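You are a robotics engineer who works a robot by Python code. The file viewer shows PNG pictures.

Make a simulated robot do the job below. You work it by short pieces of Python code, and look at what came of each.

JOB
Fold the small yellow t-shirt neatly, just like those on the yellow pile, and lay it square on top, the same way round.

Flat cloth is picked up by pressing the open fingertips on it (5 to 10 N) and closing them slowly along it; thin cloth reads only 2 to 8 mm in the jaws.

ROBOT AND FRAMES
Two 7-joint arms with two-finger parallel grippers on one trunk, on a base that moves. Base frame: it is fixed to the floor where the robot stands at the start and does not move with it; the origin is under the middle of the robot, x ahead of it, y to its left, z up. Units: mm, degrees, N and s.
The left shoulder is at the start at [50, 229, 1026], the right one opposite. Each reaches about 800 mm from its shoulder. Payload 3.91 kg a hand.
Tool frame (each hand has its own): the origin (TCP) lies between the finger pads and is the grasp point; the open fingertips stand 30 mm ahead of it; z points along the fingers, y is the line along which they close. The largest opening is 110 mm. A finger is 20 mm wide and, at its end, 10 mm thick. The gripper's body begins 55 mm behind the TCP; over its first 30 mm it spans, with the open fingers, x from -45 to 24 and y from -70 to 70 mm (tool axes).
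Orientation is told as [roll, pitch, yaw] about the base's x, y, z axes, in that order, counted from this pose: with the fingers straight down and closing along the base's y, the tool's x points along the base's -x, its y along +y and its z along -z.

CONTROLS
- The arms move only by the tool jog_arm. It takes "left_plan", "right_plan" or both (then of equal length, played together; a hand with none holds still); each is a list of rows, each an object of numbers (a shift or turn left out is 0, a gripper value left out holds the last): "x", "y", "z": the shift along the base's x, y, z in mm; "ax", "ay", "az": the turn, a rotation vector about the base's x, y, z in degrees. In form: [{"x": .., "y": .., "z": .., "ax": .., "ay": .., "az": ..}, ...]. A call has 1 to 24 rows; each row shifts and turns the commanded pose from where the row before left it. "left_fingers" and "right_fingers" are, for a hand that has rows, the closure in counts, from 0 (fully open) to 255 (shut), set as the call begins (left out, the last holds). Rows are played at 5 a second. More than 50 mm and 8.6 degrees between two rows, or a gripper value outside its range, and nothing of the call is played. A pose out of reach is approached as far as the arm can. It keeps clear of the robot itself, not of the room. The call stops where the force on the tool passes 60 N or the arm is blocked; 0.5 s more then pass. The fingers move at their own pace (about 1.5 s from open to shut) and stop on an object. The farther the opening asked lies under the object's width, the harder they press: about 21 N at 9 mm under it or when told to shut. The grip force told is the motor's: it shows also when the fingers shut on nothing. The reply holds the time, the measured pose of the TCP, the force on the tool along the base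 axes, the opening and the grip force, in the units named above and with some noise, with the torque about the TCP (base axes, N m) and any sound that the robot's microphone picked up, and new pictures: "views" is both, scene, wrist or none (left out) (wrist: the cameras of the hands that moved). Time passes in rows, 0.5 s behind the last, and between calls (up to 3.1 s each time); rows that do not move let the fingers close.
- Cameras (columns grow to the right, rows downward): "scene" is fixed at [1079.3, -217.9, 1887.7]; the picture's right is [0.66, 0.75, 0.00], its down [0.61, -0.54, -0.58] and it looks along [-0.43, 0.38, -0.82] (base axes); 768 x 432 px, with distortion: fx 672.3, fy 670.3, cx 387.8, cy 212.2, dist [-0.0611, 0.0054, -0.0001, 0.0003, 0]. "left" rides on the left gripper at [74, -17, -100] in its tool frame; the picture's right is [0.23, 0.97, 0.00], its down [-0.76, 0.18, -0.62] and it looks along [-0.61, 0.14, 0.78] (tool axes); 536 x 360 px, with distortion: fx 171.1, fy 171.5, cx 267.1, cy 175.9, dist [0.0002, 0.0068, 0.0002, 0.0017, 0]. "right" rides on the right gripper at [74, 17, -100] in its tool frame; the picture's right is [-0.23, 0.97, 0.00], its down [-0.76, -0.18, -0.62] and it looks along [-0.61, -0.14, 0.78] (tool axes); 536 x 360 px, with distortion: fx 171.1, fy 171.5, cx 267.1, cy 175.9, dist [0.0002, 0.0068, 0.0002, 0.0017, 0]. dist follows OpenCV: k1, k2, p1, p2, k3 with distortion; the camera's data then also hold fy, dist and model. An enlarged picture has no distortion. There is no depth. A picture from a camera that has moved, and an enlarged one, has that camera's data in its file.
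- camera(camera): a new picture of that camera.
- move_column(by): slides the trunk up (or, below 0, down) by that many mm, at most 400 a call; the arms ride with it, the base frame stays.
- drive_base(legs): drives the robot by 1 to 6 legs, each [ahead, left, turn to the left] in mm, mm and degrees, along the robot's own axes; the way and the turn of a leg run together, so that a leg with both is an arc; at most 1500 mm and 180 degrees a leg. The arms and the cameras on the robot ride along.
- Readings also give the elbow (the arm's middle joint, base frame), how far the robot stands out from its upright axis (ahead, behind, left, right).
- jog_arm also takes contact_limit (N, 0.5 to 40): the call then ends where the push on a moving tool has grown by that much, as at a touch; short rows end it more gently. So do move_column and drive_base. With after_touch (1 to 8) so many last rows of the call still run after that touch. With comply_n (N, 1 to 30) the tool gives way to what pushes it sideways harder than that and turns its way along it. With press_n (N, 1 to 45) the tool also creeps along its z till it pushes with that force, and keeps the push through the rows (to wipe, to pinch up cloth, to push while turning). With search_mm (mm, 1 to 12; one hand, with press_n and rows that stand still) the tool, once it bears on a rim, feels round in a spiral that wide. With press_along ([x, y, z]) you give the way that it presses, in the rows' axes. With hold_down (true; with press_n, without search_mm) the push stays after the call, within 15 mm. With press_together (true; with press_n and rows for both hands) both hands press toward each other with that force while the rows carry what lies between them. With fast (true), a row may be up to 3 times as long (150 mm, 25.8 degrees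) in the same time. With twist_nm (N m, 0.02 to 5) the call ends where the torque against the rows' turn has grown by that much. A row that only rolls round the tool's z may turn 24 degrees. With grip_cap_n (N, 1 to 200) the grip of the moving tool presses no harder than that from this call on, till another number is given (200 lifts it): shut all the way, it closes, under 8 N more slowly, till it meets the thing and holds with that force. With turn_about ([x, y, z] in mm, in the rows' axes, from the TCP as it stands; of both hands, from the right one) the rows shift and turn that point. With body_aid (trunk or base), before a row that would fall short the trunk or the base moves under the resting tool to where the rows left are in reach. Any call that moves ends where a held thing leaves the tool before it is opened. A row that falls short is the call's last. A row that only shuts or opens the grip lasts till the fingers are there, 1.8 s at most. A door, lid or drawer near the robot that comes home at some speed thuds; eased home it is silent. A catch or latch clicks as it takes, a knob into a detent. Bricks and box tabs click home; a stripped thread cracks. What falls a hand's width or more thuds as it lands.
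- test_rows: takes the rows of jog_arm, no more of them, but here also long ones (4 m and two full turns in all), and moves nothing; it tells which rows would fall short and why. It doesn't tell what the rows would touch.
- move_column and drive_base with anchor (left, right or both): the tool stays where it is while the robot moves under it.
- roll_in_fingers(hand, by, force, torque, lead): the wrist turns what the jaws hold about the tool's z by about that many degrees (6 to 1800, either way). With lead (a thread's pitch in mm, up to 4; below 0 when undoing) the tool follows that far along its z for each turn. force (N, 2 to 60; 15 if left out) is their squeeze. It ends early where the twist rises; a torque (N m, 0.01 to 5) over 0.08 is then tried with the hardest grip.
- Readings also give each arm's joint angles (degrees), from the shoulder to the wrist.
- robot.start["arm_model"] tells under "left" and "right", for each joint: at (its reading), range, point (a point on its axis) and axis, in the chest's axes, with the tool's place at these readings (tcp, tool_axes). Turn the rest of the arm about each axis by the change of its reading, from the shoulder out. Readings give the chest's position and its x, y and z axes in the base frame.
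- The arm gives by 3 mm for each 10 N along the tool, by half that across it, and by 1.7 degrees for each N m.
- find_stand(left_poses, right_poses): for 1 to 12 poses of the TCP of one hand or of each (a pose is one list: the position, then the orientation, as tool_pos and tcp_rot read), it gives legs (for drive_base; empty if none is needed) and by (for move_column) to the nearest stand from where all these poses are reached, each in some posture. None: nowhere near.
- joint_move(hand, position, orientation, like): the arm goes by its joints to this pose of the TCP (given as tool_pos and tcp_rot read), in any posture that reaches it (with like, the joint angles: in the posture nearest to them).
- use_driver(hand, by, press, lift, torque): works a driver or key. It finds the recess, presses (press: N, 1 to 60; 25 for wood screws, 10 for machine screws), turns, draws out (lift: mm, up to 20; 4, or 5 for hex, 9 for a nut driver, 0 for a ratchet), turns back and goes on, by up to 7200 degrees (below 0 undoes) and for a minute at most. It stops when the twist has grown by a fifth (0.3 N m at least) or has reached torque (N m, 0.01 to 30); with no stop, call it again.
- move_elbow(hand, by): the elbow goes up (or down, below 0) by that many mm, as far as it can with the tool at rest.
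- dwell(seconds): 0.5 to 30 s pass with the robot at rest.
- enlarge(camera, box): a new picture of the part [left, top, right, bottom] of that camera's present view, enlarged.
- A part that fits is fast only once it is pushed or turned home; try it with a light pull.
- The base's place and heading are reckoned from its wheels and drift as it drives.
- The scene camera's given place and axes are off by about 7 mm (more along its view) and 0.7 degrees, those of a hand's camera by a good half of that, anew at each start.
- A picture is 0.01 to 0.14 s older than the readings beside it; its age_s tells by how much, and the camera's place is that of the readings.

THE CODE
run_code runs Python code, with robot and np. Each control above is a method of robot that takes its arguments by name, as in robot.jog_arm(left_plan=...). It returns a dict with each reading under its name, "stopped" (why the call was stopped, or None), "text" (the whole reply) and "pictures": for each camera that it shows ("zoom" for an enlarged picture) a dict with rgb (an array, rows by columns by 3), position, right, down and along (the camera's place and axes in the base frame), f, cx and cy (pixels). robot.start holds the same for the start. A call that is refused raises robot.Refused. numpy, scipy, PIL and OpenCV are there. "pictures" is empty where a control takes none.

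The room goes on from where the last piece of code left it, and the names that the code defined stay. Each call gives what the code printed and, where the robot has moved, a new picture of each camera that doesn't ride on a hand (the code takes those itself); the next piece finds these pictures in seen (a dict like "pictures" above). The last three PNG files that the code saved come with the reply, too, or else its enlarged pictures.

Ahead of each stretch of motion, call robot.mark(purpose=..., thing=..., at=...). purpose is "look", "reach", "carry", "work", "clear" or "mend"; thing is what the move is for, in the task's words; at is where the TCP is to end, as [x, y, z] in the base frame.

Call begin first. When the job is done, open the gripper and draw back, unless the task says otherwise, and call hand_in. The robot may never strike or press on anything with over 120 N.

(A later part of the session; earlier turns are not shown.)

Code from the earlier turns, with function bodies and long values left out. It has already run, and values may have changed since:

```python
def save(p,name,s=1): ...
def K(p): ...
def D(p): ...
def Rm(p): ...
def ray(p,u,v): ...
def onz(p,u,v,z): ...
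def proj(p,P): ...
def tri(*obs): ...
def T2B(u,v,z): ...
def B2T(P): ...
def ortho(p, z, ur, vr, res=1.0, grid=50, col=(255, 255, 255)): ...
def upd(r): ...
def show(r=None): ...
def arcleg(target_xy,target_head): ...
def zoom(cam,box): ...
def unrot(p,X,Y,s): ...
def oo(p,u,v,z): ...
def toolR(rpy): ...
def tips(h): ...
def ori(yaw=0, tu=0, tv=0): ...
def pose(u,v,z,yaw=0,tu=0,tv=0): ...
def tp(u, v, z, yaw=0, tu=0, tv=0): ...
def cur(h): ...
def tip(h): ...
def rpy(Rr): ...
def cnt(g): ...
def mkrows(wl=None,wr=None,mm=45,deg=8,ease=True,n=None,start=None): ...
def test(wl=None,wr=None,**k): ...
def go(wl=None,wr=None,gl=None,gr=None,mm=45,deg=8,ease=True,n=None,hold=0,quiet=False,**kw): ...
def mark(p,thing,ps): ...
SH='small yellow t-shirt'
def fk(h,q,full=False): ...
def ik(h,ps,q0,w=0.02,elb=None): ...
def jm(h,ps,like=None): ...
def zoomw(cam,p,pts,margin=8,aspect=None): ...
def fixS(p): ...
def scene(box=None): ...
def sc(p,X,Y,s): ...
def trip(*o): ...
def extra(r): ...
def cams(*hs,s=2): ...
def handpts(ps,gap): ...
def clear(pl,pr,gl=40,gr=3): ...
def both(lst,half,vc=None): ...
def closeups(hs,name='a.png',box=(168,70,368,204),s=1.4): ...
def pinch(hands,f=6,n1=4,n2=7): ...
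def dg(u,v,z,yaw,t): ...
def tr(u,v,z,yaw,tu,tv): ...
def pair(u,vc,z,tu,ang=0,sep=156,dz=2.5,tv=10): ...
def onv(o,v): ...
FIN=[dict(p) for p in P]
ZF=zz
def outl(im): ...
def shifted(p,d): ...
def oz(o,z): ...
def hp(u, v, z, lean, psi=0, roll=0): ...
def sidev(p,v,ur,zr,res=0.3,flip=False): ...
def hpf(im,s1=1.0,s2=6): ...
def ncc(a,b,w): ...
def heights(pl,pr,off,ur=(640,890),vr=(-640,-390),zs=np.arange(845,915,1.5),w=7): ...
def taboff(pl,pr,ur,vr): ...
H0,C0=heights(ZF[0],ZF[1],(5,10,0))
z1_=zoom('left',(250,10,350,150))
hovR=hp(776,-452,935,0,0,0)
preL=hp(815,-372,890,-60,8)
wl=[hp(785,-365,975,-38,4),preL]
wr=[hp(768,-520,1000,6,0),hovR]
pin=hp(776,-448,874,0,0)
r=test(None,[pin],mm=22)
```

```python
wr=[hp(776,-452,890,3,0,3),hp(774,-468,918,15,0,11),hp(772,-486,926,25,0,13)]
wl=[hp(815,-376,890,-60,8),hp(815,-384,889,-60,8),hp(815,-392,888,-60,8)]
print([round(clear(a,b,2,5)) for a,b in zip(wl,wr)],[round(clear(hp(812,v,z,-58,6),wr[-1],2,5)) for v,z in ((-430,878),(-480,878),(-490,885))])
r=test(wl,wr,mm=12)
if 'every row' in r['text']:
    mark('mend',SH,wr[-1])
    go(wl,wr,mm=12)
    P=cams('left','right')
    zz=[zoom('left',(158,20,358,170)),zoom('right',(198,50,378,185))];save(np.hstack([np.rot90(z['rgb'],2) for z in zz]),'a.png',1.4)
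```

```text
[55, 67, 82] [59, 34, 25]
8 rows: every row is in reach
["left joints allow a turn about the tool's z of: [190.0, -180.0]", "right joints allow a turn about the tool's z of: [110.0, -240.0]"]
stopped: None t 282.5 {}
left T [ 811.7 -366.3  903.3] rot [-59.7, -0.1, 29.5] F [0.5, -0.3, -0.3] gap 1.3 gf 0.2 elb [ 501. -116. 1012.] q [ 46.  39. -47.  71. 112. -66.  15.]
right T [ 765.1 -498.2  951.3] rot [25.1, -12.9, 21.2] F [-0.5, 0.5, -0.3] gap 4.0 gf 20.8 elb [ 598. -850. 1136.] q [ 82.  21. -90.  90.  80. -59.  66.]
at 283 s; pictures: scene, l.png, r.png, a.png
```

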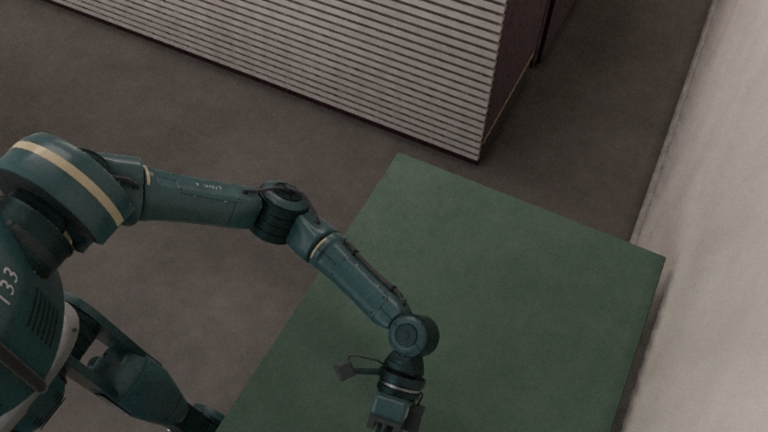

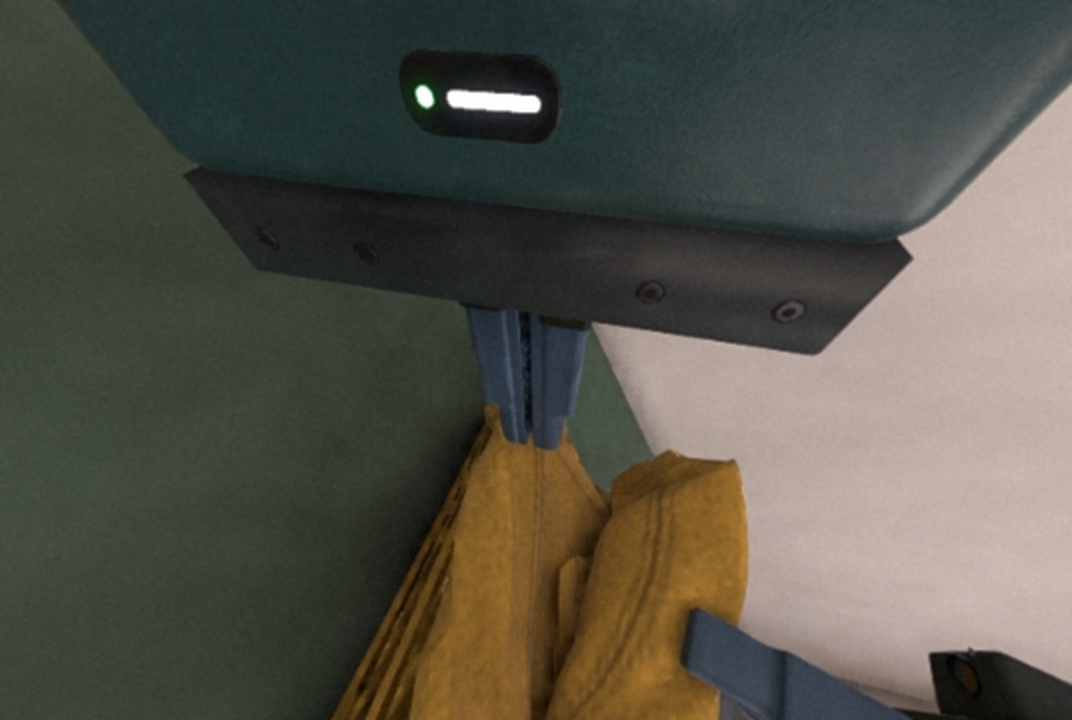

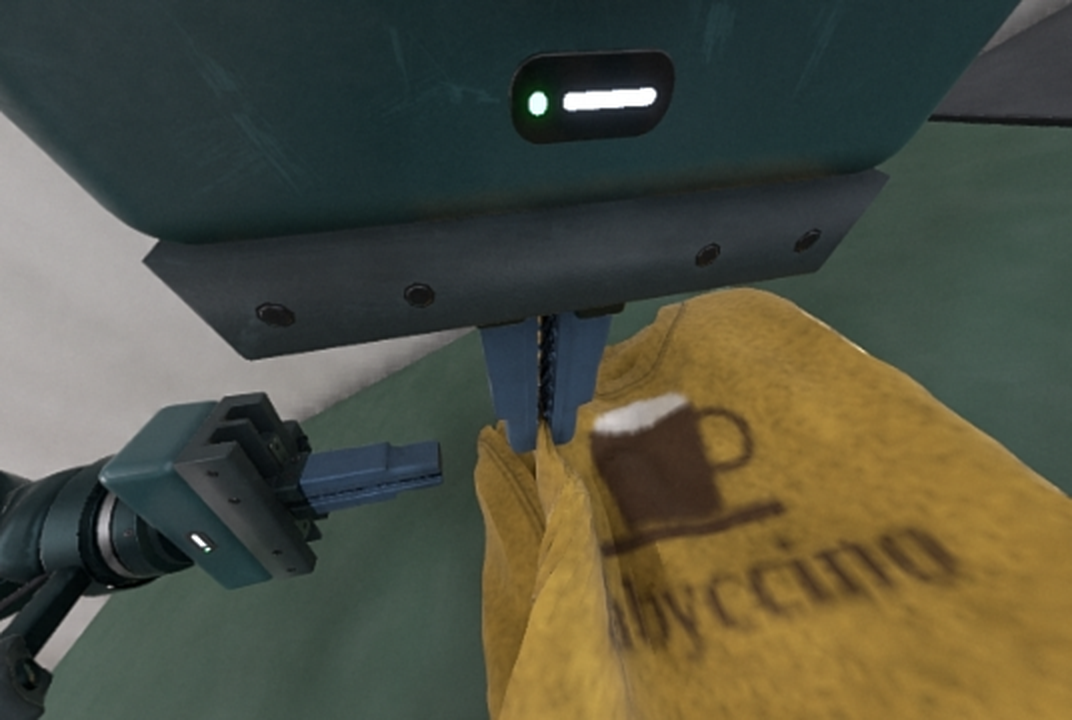

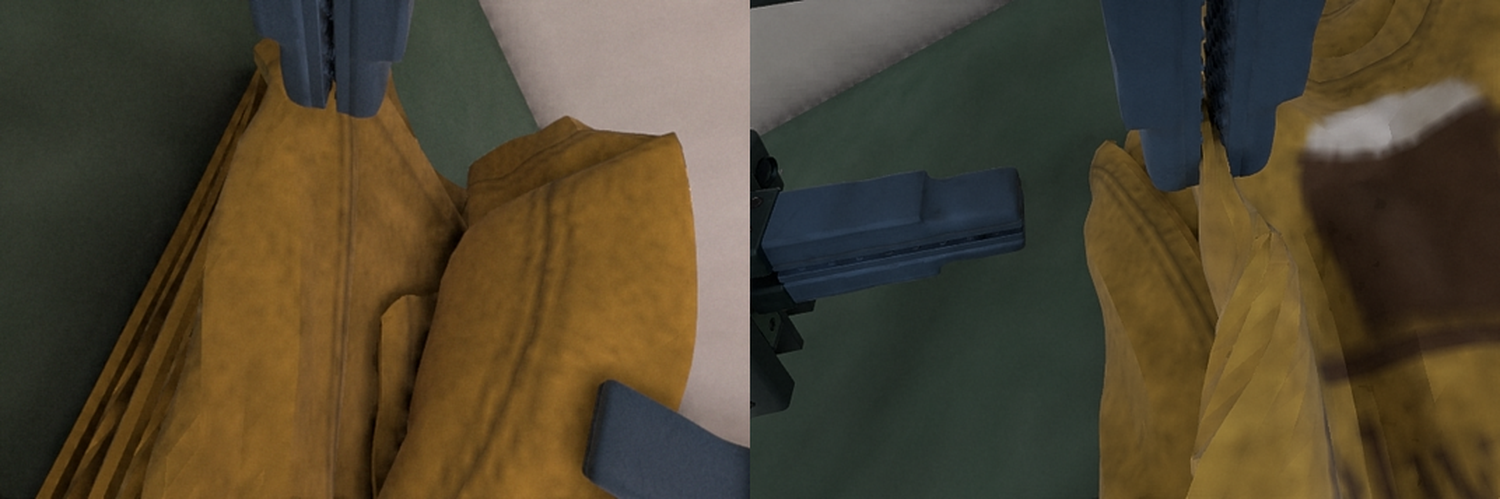

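```python
zl_=zoom('left',(190,0,330,170));zr_=zoom('right',(255,0,335,170))
save(np.hstack([ortho(zl_,868,(700,880),(-530,-380),0.25,grid=20),ortho(zr_,868,(700,880),(-530,-380),0.25,grid=20)]),'a.png',1)
z2_=zoom('left',(215,60,315,165));save(np.rot90(z2_['rgb'],2),'b.png',2)
print(B2T(np.array(zl_['position'])),B2T(np.array(zr_['position'])))
```

```text
[ 727.88539678 -299.89041192  968.7       ] [ 670.71390077 -525.53639581 1029.8       ]
at 283 s; pictures: a.png, b.png
```

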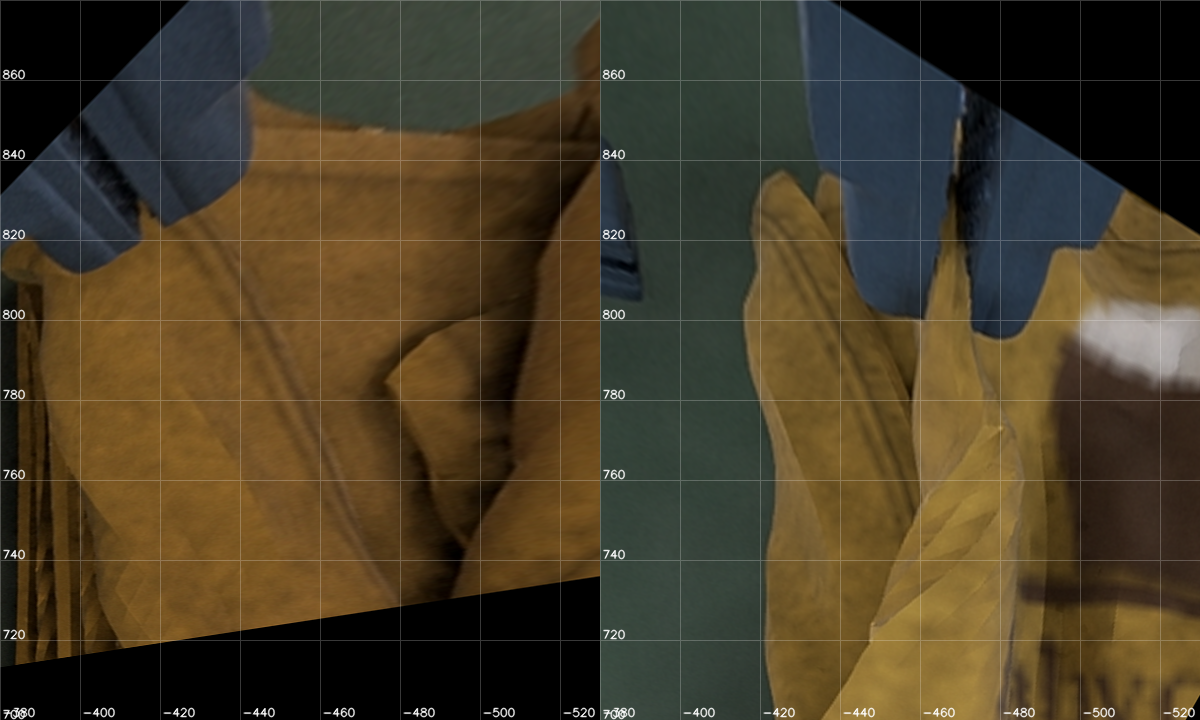

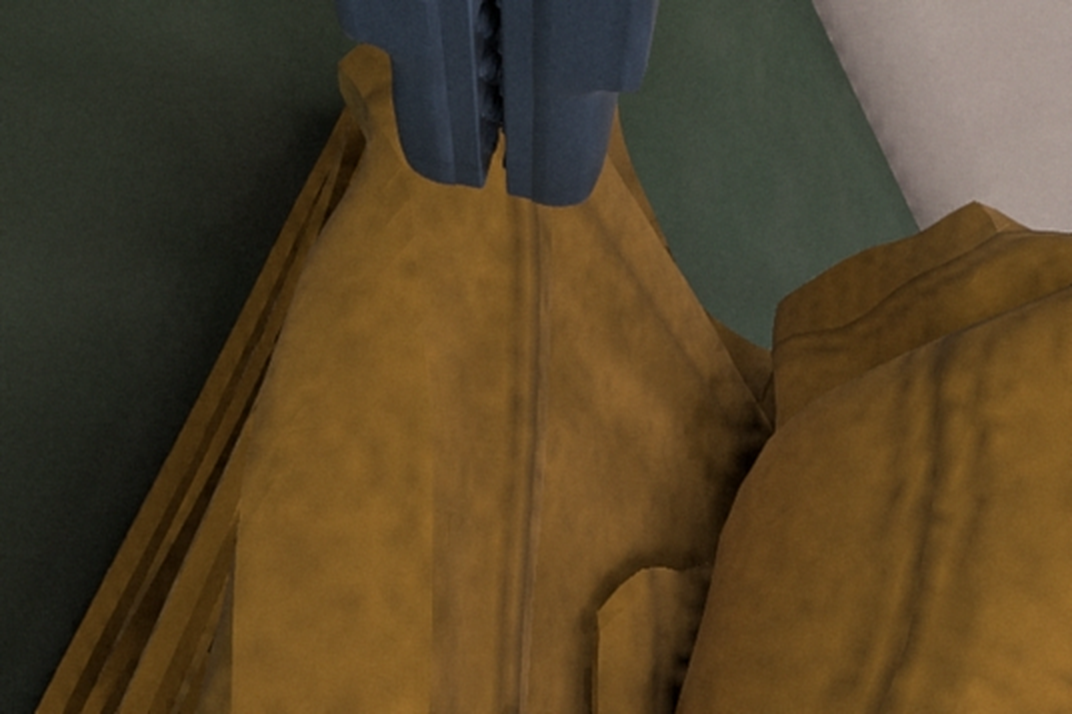

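```python
wl=[hp(803,-418,893,-59,6),hp(800,-430,880,-58,5),hp(800,-450,877.5,-58,4),hp(801,-478,877.5,-58,3)]
print([round(clear(a,cur('right'),2,5)) for a in wl])
r=test(wl,None,mm=8)
if 'every row' in r['text']:
    mark('work',SH,wl[-1])
    go(wl,None,mm=8)
    P=cams('left','right')
    zz=[zoom('left',(178,20,378,170)),zoom('right',(198,50,378,185))];save(np.hstack([np.rot90(z['rgb'],2) for z in zz]),'a.png',1.4)
```

```text
[54, 53, 45, 31]
13 rows: every row is in reach
["left joints allow a turn about the tool's z of: [190.0, -160.0]"]
stopped: None t 285.7 {}
left T [ 800.4 -452.9  893.1] rot [-58.3, 0.2, 24.2] F [-0.1, 0.7, 0.5] gap 1.2 gf 0.1 elb [ 525. -154. 1003.] q [ 49.  30. -53.  72. 107. -63.  20.]
right T [ 765.2 -498.1  951.4] rot [25.0, -12.9, 21.2] F [0.1, 0.3, -0.2] gap 4.0 gf 20.7 elb [ 598. -849. 1135.] q [ 82.  21. -90.  90.  81. -60.  66.]
at 286 s; pictures: scene, l.png, r.png, a.png
```

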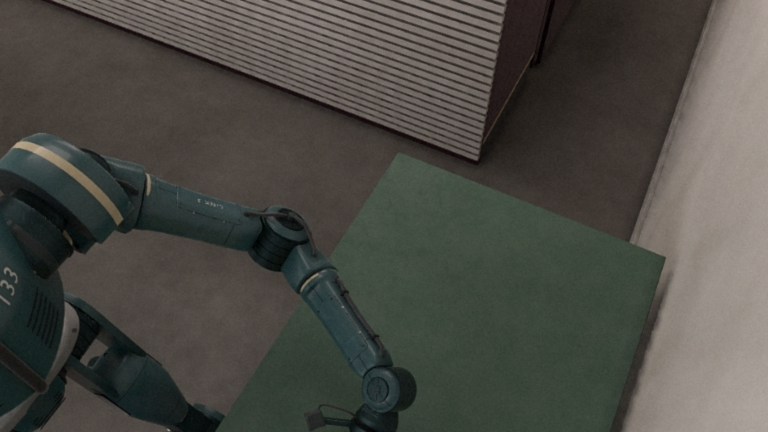

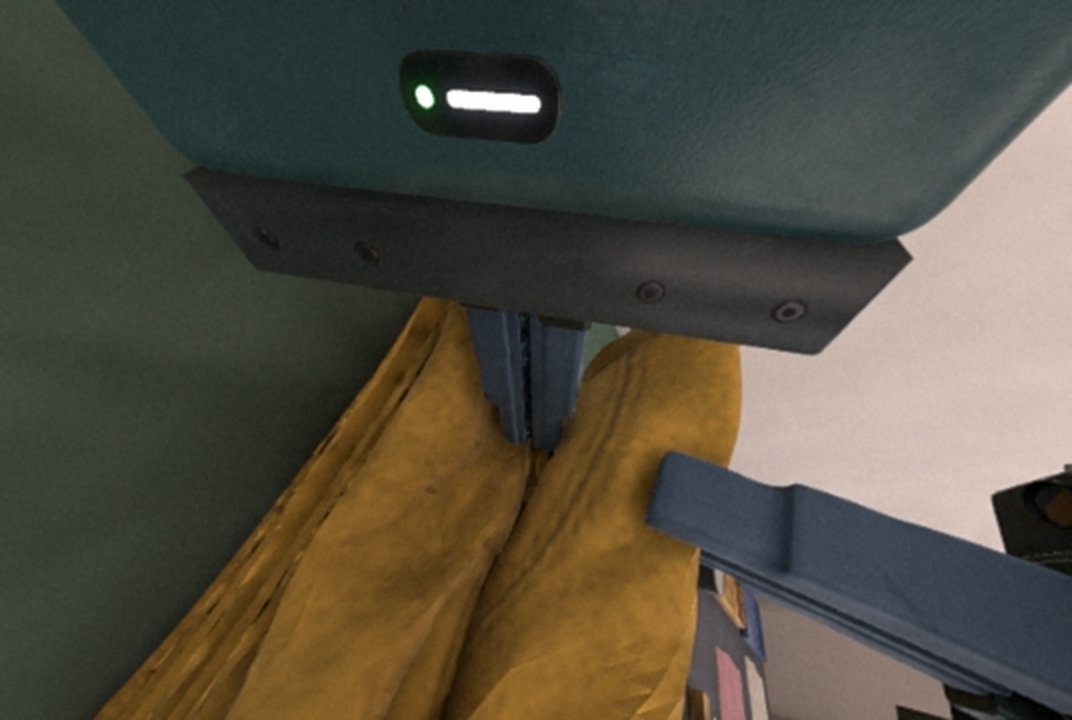

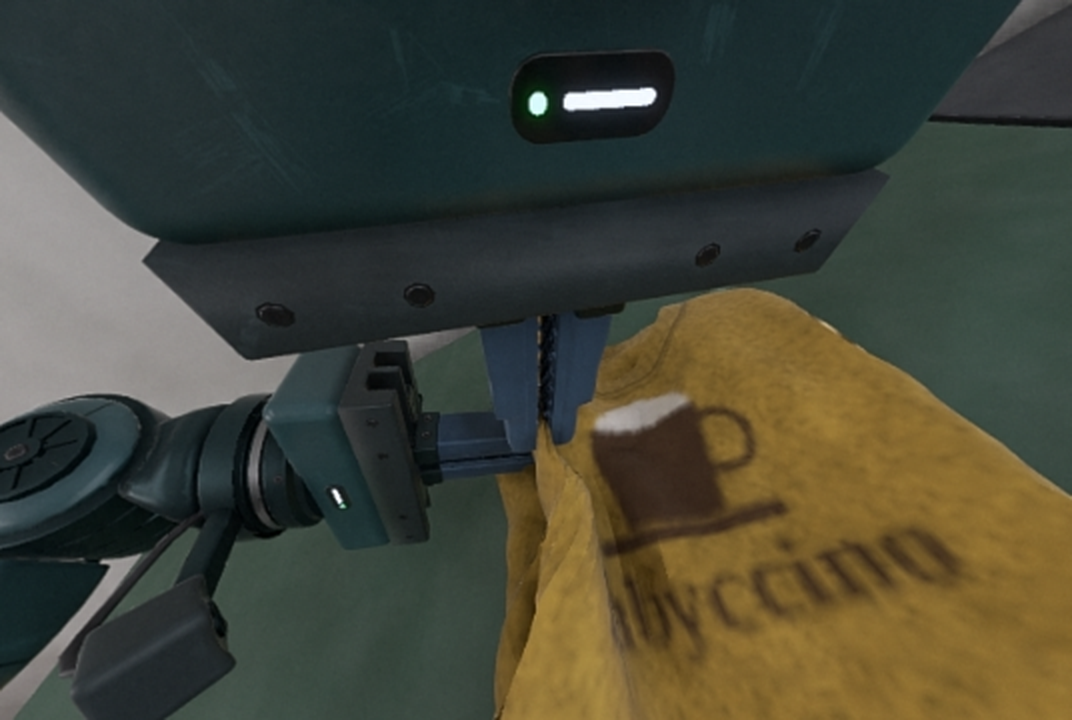

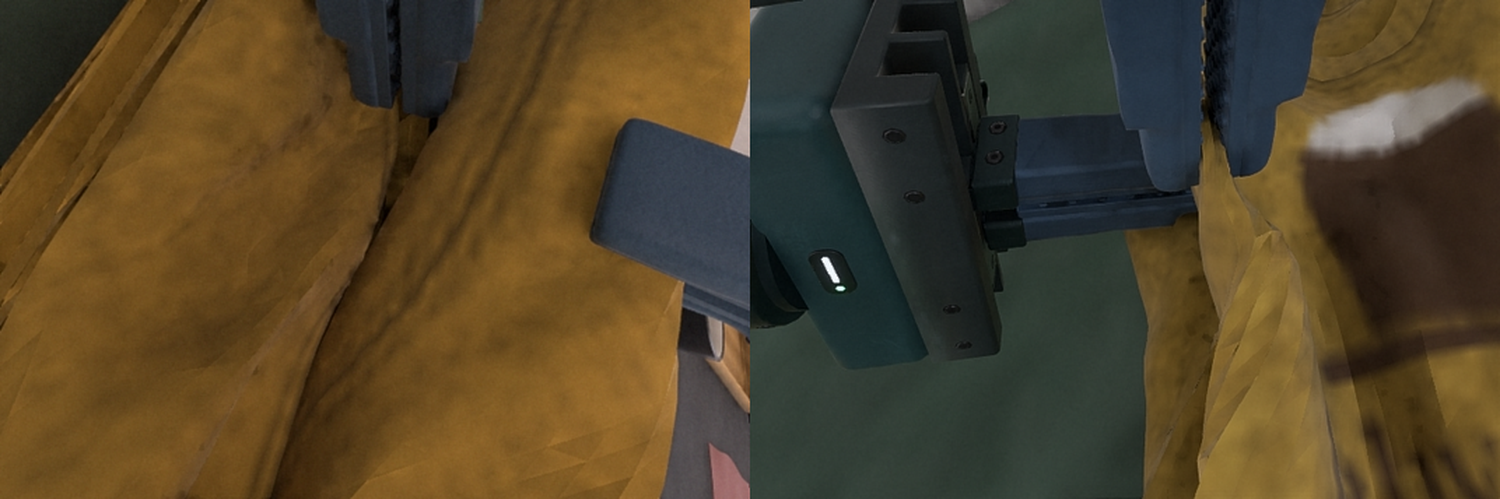

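```python
zl_=zoom('left',(230,0,470,215));zr_=zoom('right',(255,0,335,170))
save(np.hstack([ortho(zl_,868,(700,880),(-530,-380),0.25,grid=20),ortho(zr_,868,(700,880),(-530,-380),0.25,grid=20)]),'a.png',1)
print(B2T(np.array(zl_['position'])))
```

```text
[ 723.0573196  -380.54609784  961.2       ]
at 286 s; pictures: a.png
```

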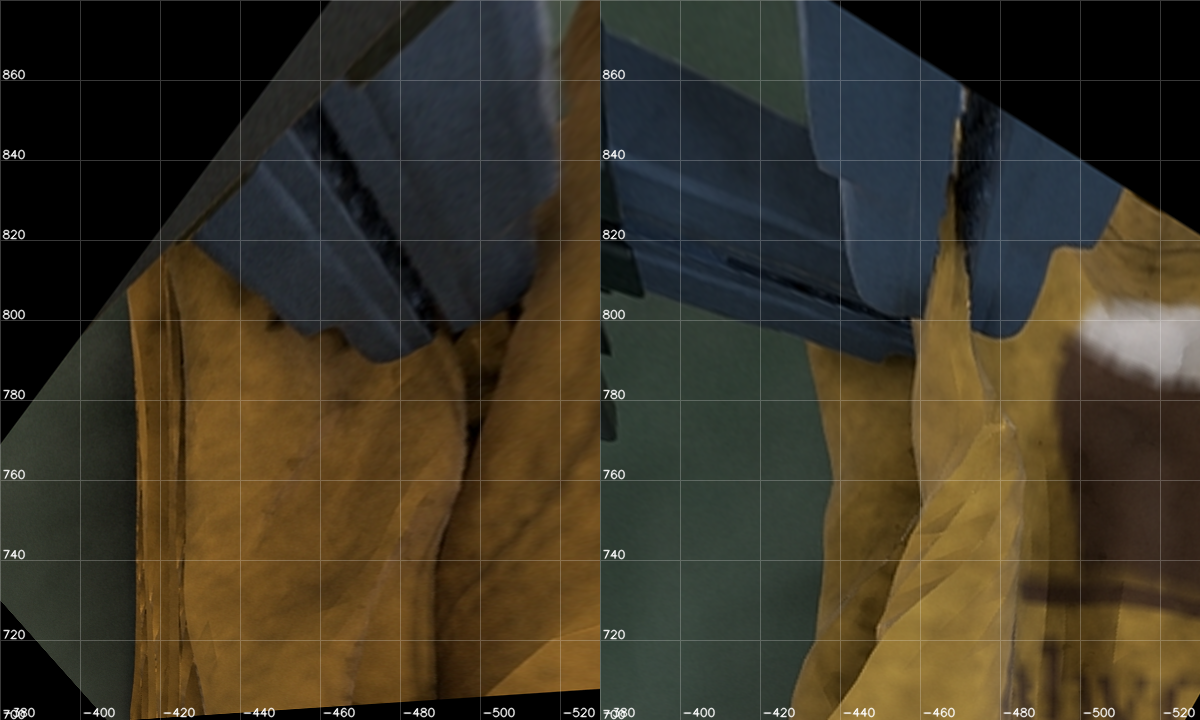

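```python
wl=[hp(803,-475,891,-58,3),hp(815,-445,899,-58,4),hp(826,-412,894,-58,6)]
r=test(wl,None,mm=14)
if 'every row' in r['text']:
    go(wl,None,mm=14)
    P=cams('left','right')
    zl_=zoom('left',(190,0,360,190));zr_=zoom('right',(255,0,335,170))
    save(np.hstack([ortho(zl_,868,(700,880),(-530,-380),0.25,grid=20),ortho(zr_,868,(700,880),(-530,-380),0.25,grid=20)]),'a.png',1)
```

```text
7 rows: every row is in reach
["left joints allow a turn about the tool's z of: [190.0, -160.0]"]
stopped: None t 287.7 {}
left T [ 822.4 -386.9  909.7] rot [-58.1, -0.2, 27.1] F [0.1, -0.2, -0.5] gap 1.3 gf 0.1 elb [ 521. -131. 1020.] q [ 51.  35. -51.  68. 111. -67.  15.]
right T [ 765.2 -498.1  951.3] rot [25.0, -12.9, 21.2] F [0.1, 0.2, -0.3] gap 4.0 gf 21.4 elb [ 598. -851. 1135.] q [ 82.  21. -90.  90.  81. -60.  66.]
at 288 s; pictures: scene, l.png, r.png, a.png
```

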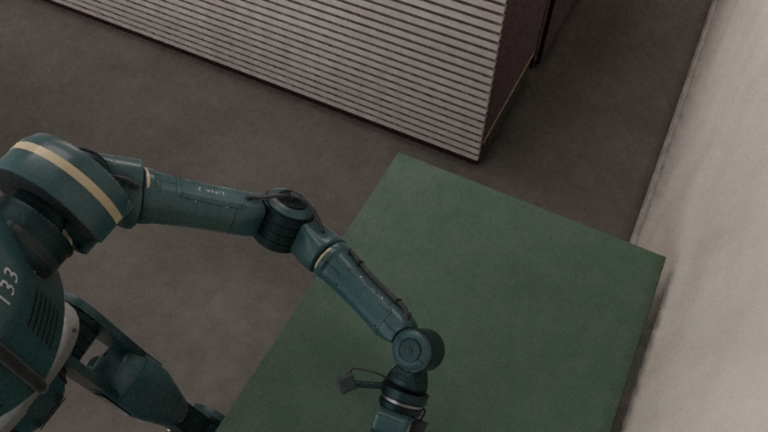

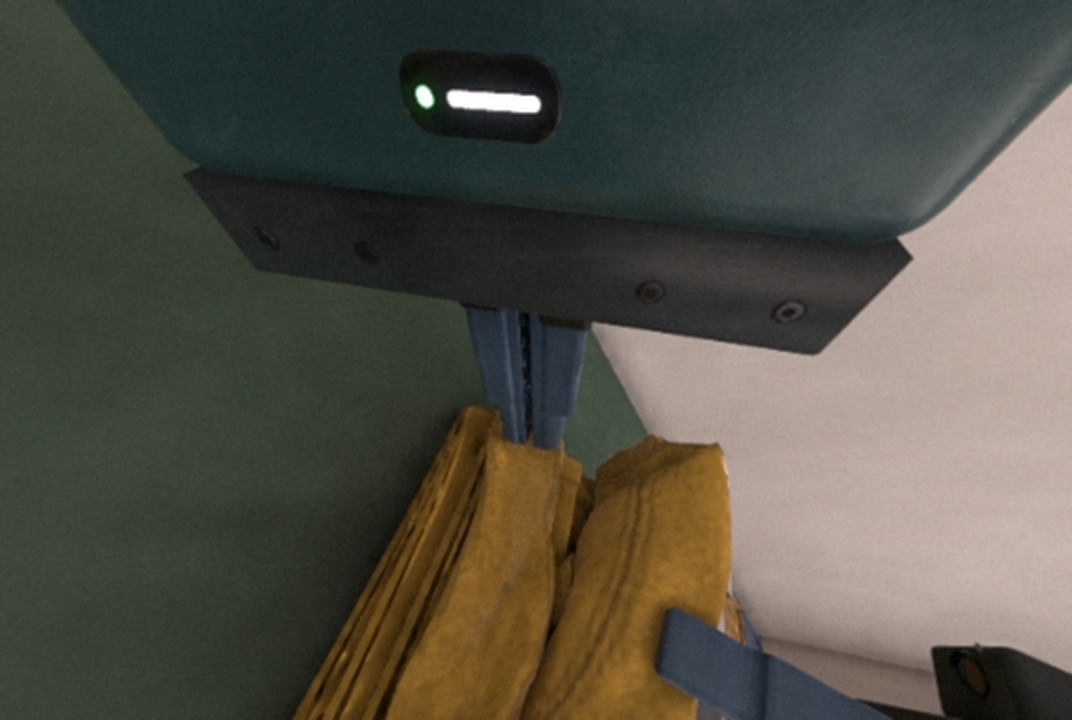

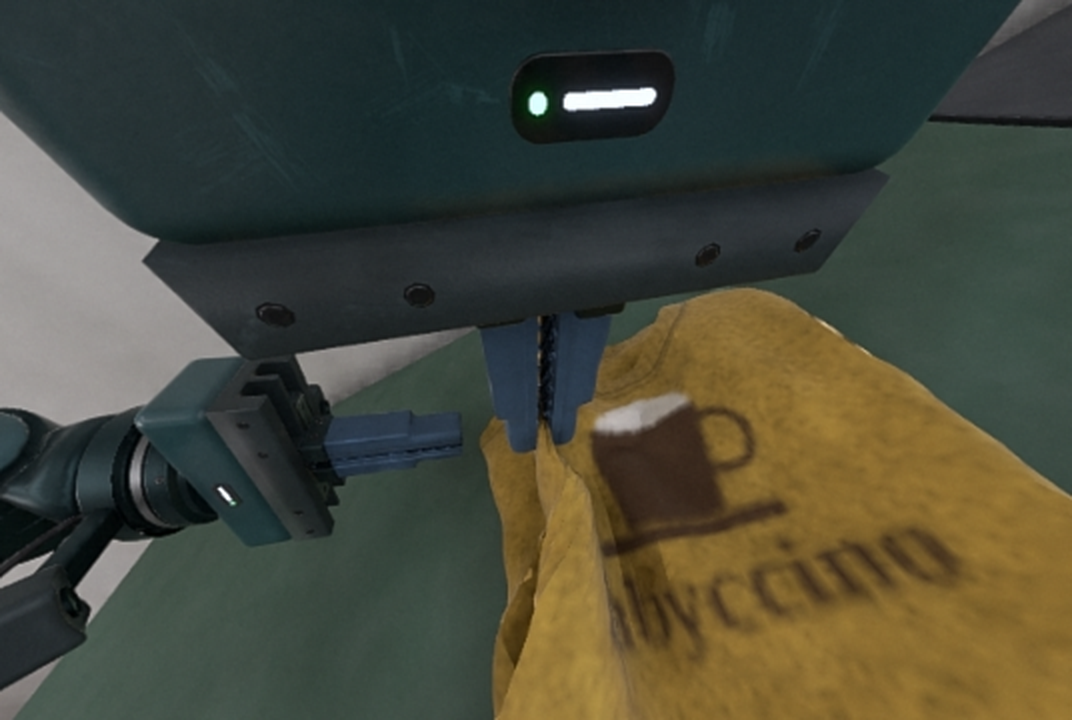

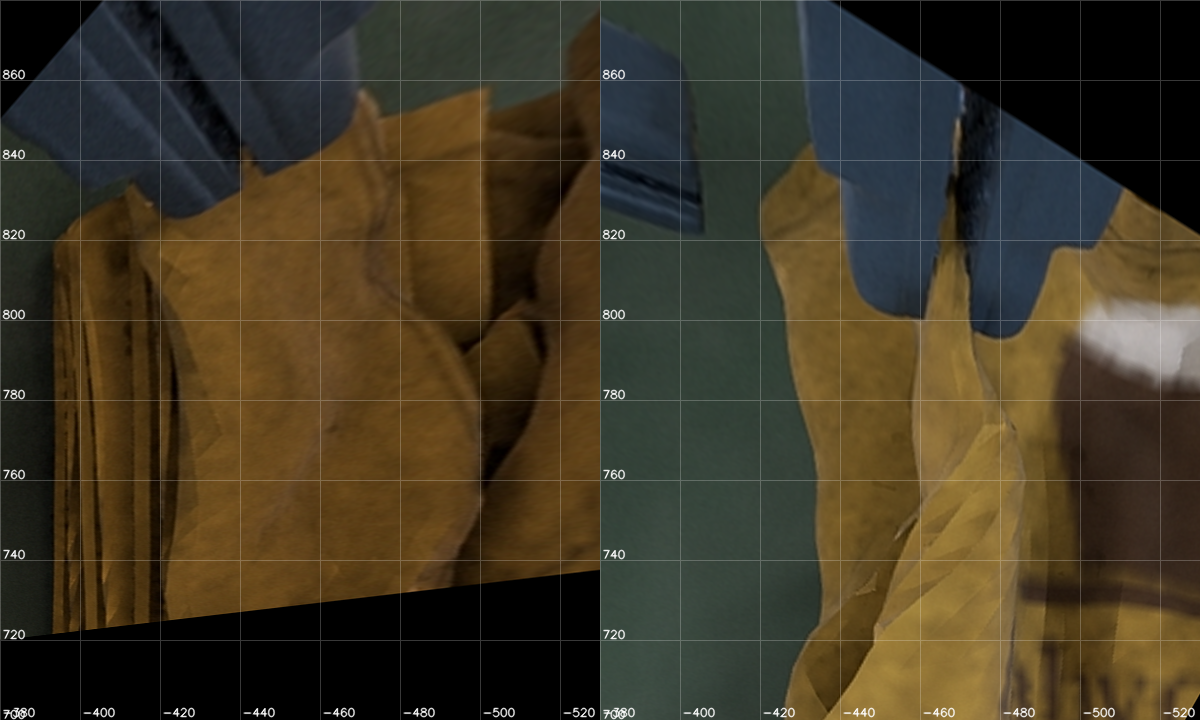

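```python
wl=[hp(825,-424,884,-60,5),hp(825,-440,880,-63,4),hp(825,-464,879.5,-68,3)]
print([round(clear(a,cur('right'),2,5)) for a in wl])
r=test(wl,None,mm=8)
if 'every row' in r['text']:
    mark('work',SH,wl[-1])
    go(wl,None,mm=8)
    P=cams('left','right')
    zl_=zoom('left',(230,0,470,215));zr_=zoom('right',(255,0,335,170))
    save(np.hstack([ortho(zl_,868,(700,880),(-530,-380),0.25,grid=20),ortho(zr_,868,(700,880),(-530,-380),0.25,grid=20)]),'a.png',1)
```

```text
[64, 59, 50]
8 rows: every row is in reach
["left joints allow a turn about the tool's z of: [180.0, -180.0]"]
stopped: None t 289.7 {}
left T [ 824.1 -436.   890.7] rot [-67.9, 0.2, 24.6] F [-0.1, -0.3, 0.2] gap 1.3 gf 0.1 elb [ 528. -173.  994.] q [ 48.  27. -47.  59. 116. -67.   6.]
right T [ 765.3 -498.   951.4] rot [25.0, -12.9, 21.2] F [0.0, 0.5, -0.2] gap 4.0 gf 20.5 elb [ 599. -849. 1135.] q [ 82.  21. -90.  90.  81. -60.  66.]
at 290 s; pictures: scene, l.png, r.png, a.png
```

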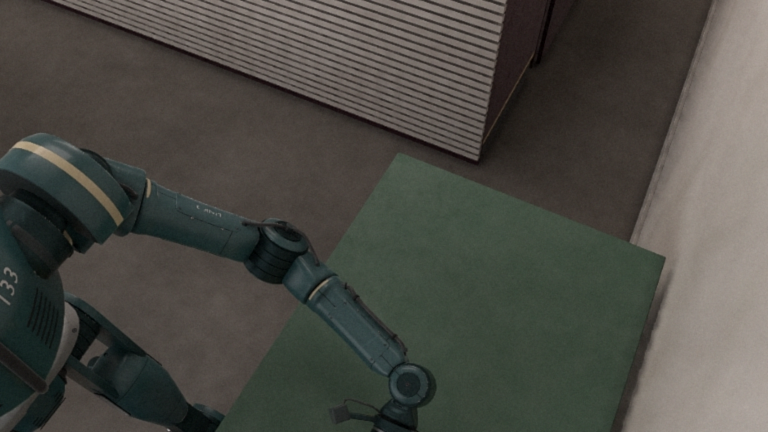

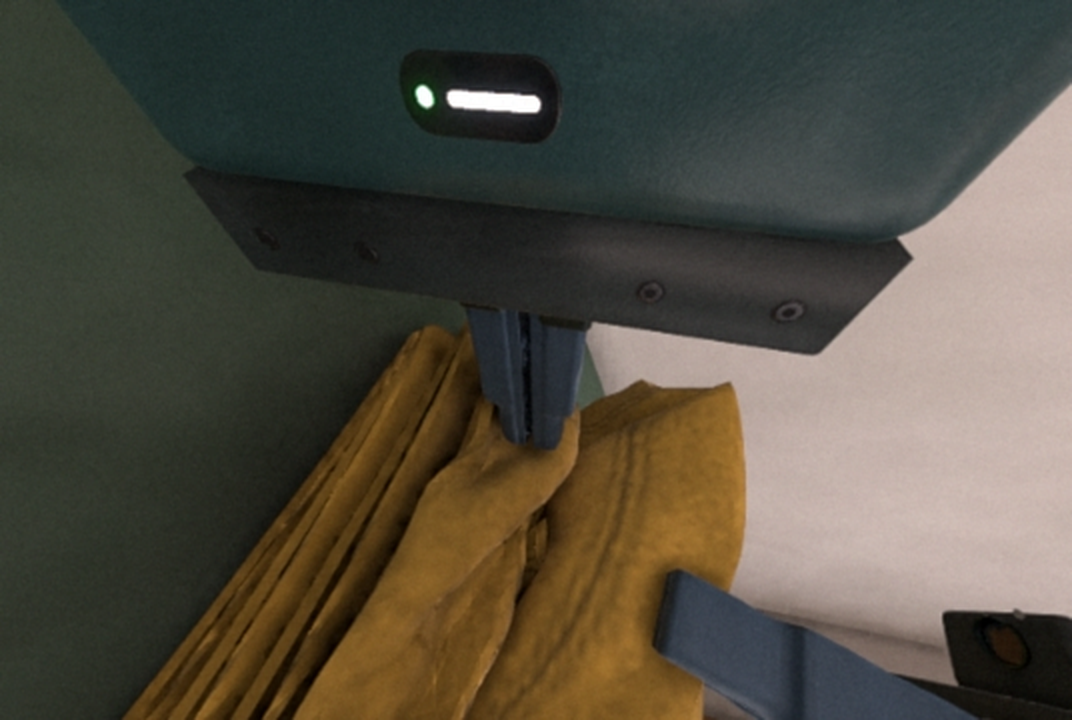

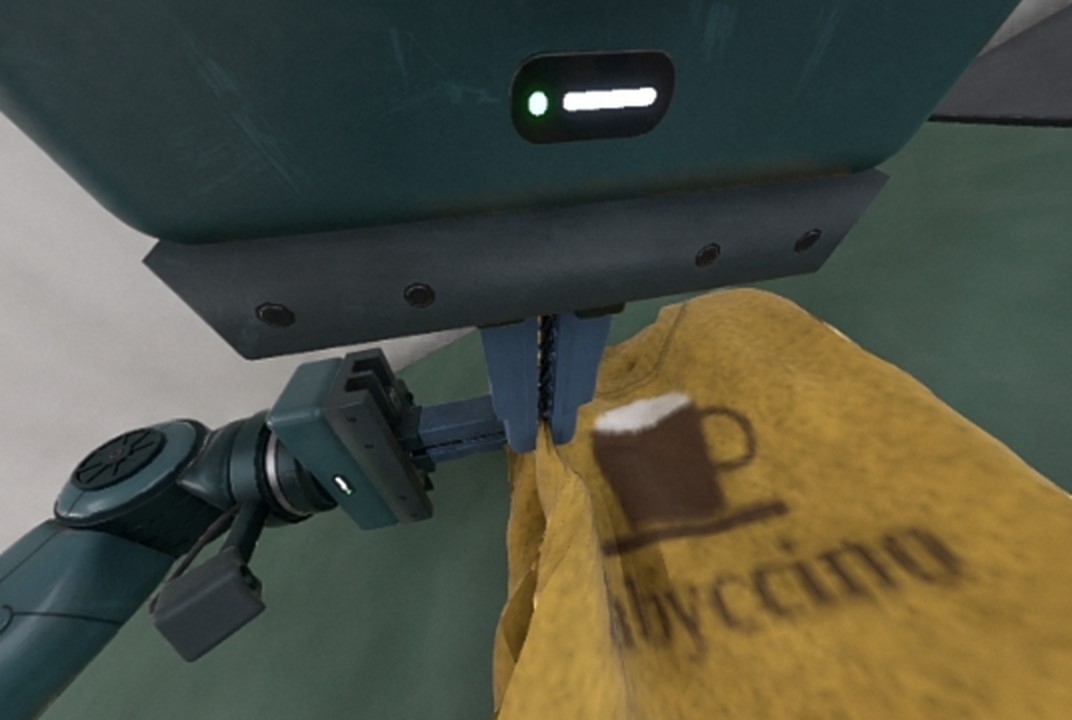

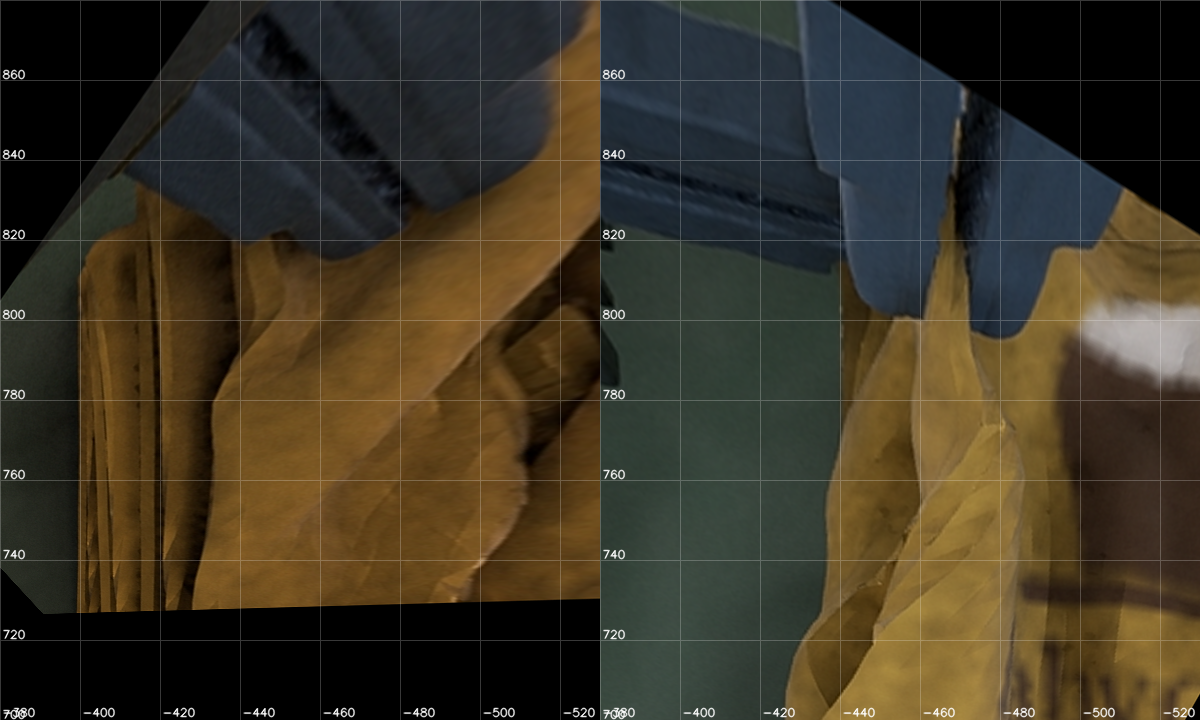

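```python
wl=[hp(825,-461,893,-66,3),hp(824,-463,907,-60,3)]
print([round(clear(a,cur('right'),2,5)) for a in wl])
go(wl,None,mm=10)
P=cams('left','right')
zl_=zoom('left',(200,0,440,215));zr_=zoom('right',(255,0,335,170))
save(np.hstack([ortho(zl_,872,(700,880),(-530,-380),0.25,grid=20),ortho(zr_,872,(700,880),(-530,-380),0.25,grid=20)]),'a.png',1)
```

```text
[43, 36]
["left joints allow a turn about the tool's z of: [190.0, -160.0]"]
stopped: None t 291.2 {}
left T [ 822.7 -437.4  922.9] rot [-59.9, 0.0, 24.1] F [-0.2, 0.0, -0.1] gap 1.3 gf 0.1 elb [ 538. -157. 1017.] q [ 53.  30. -51.  67. 110. -67.  17.]
right T [ 765.3 -498.2  951.3] rot [25.0, -12.9, 21.2] F [0.0, 0.1, -0.2] gap 4.0 gf 21.0 elb [ 599. -849. 1135.] q [ 82.  21. -90.  90.  81. -60.  66.]
at 291 s; pictures: scene, l.png, r.png, a.png
```

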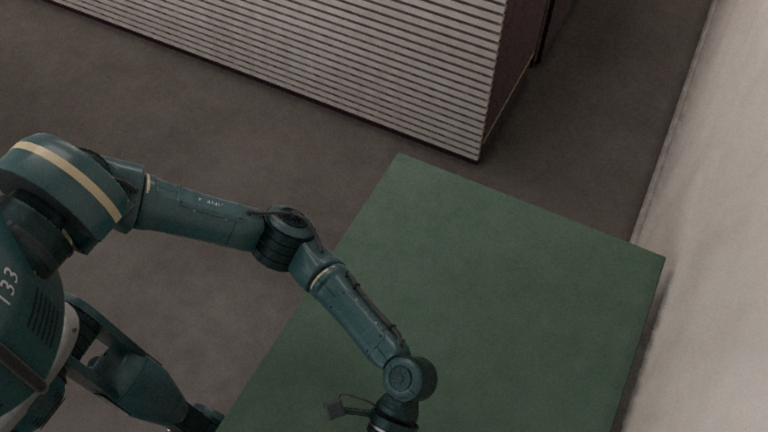

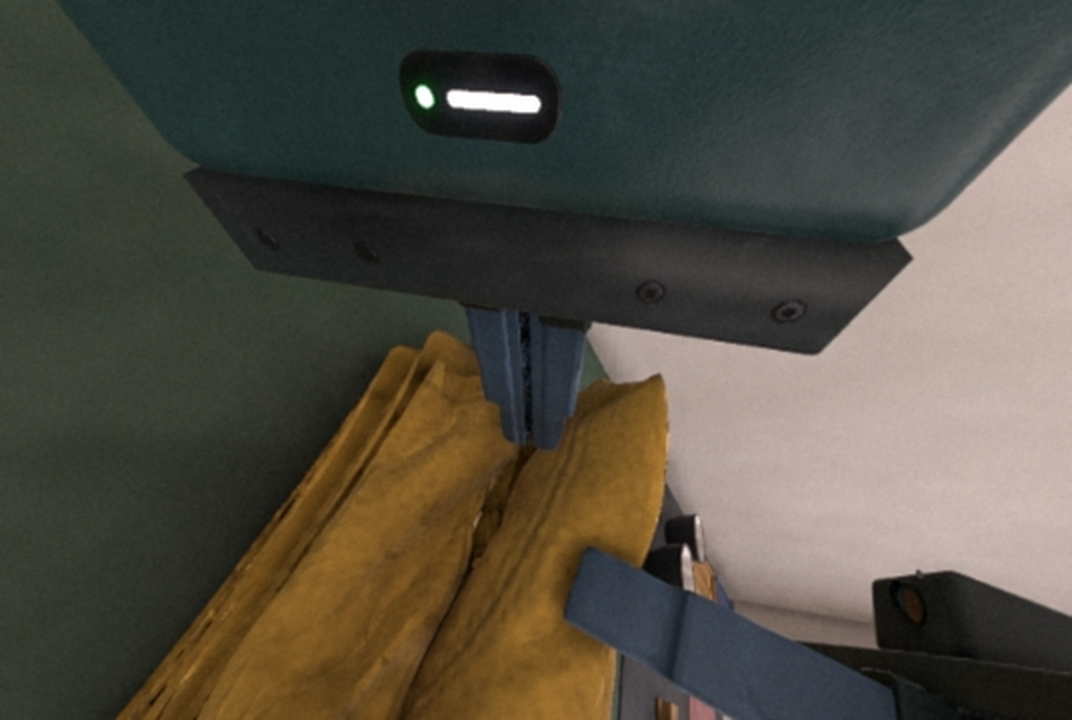

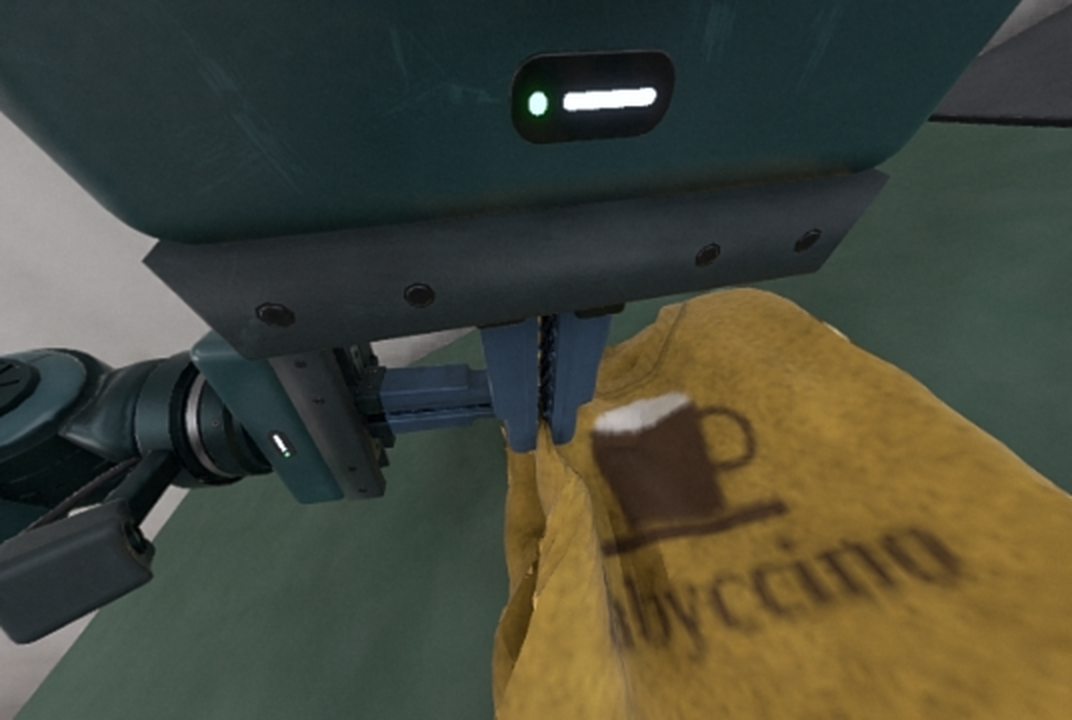

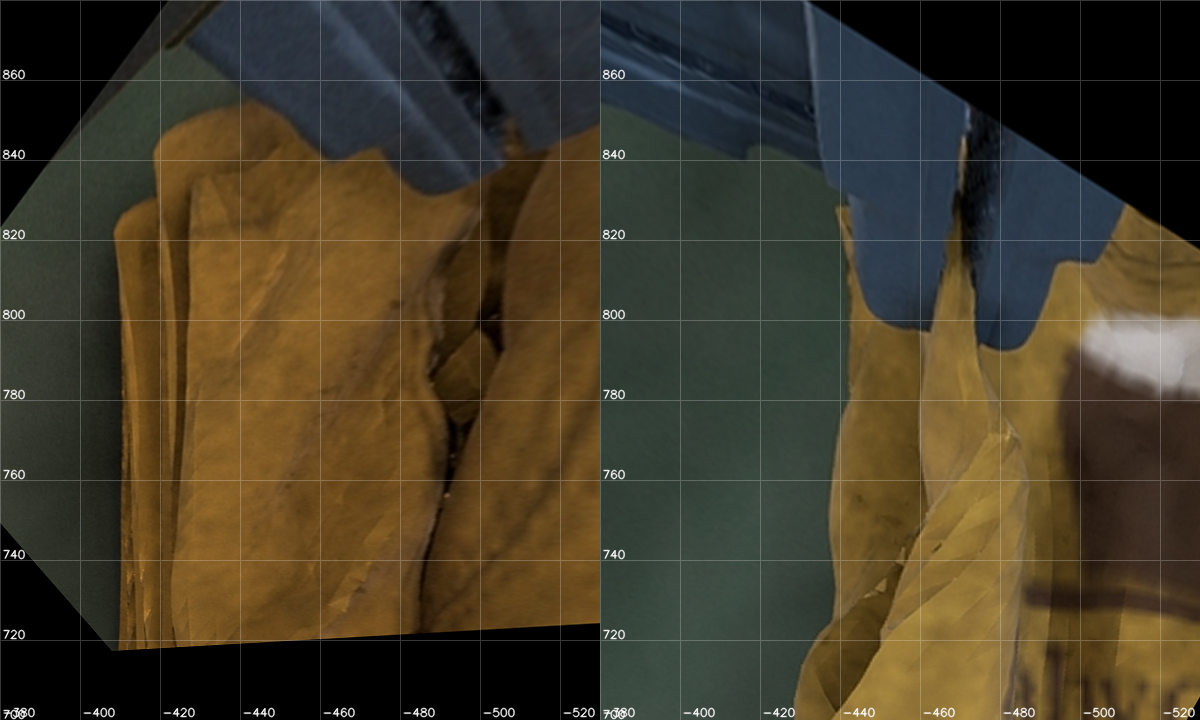

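```python
wl=[hp(823,-425,915,-60,4),hp(818,-375,925,-60,6),hp(812,-350,935,-58,6)]
wr=[hp(773,-478,923,21,0,12),hp(775,-458,903,10,0,7),hp(776,-443,881,0,0,1)]
print([round(clear(a,b,2,5)) for a,b in zip(wl,wr)])
r=test(wl,wr,mm=16)
if 'every row' in r['text']:
    mark('work',SH,wr[-1])
    go(wl,wr,mm=16,deg=5)
    P=cams('left','right')
```

```text
[44, 68, 29]
9 rows: every row is in reach
["left joints allow a turn about the tool's z of: [190.0, -160.0]", "right joints allow a turn about the tool's z of: [110.0, -230.0]"]
stopped: None t 293.5 {}
left T [ 809.3 -324.6  950.5] rot [-58.2, -0.1, 27.3] F [0.3, -0.2, -0.2] gap 1.3 gf 0.1 elb [ 500.  -93. 1038.] q [ 51.  44. -46.  72. 115. -73.  16.]
right T [ 775.6 -442.8  911. ] rot [0.2, -0.9, 21.3] F [-0.1, -0.2, 0.9] gap 3.9 gf 21.3 elb [ 608. -691. 1140.] q [ 84.  -8. -96.  52.  87. -82.  60.]
at 294 s; pictures: scene, l.png, r.png
```

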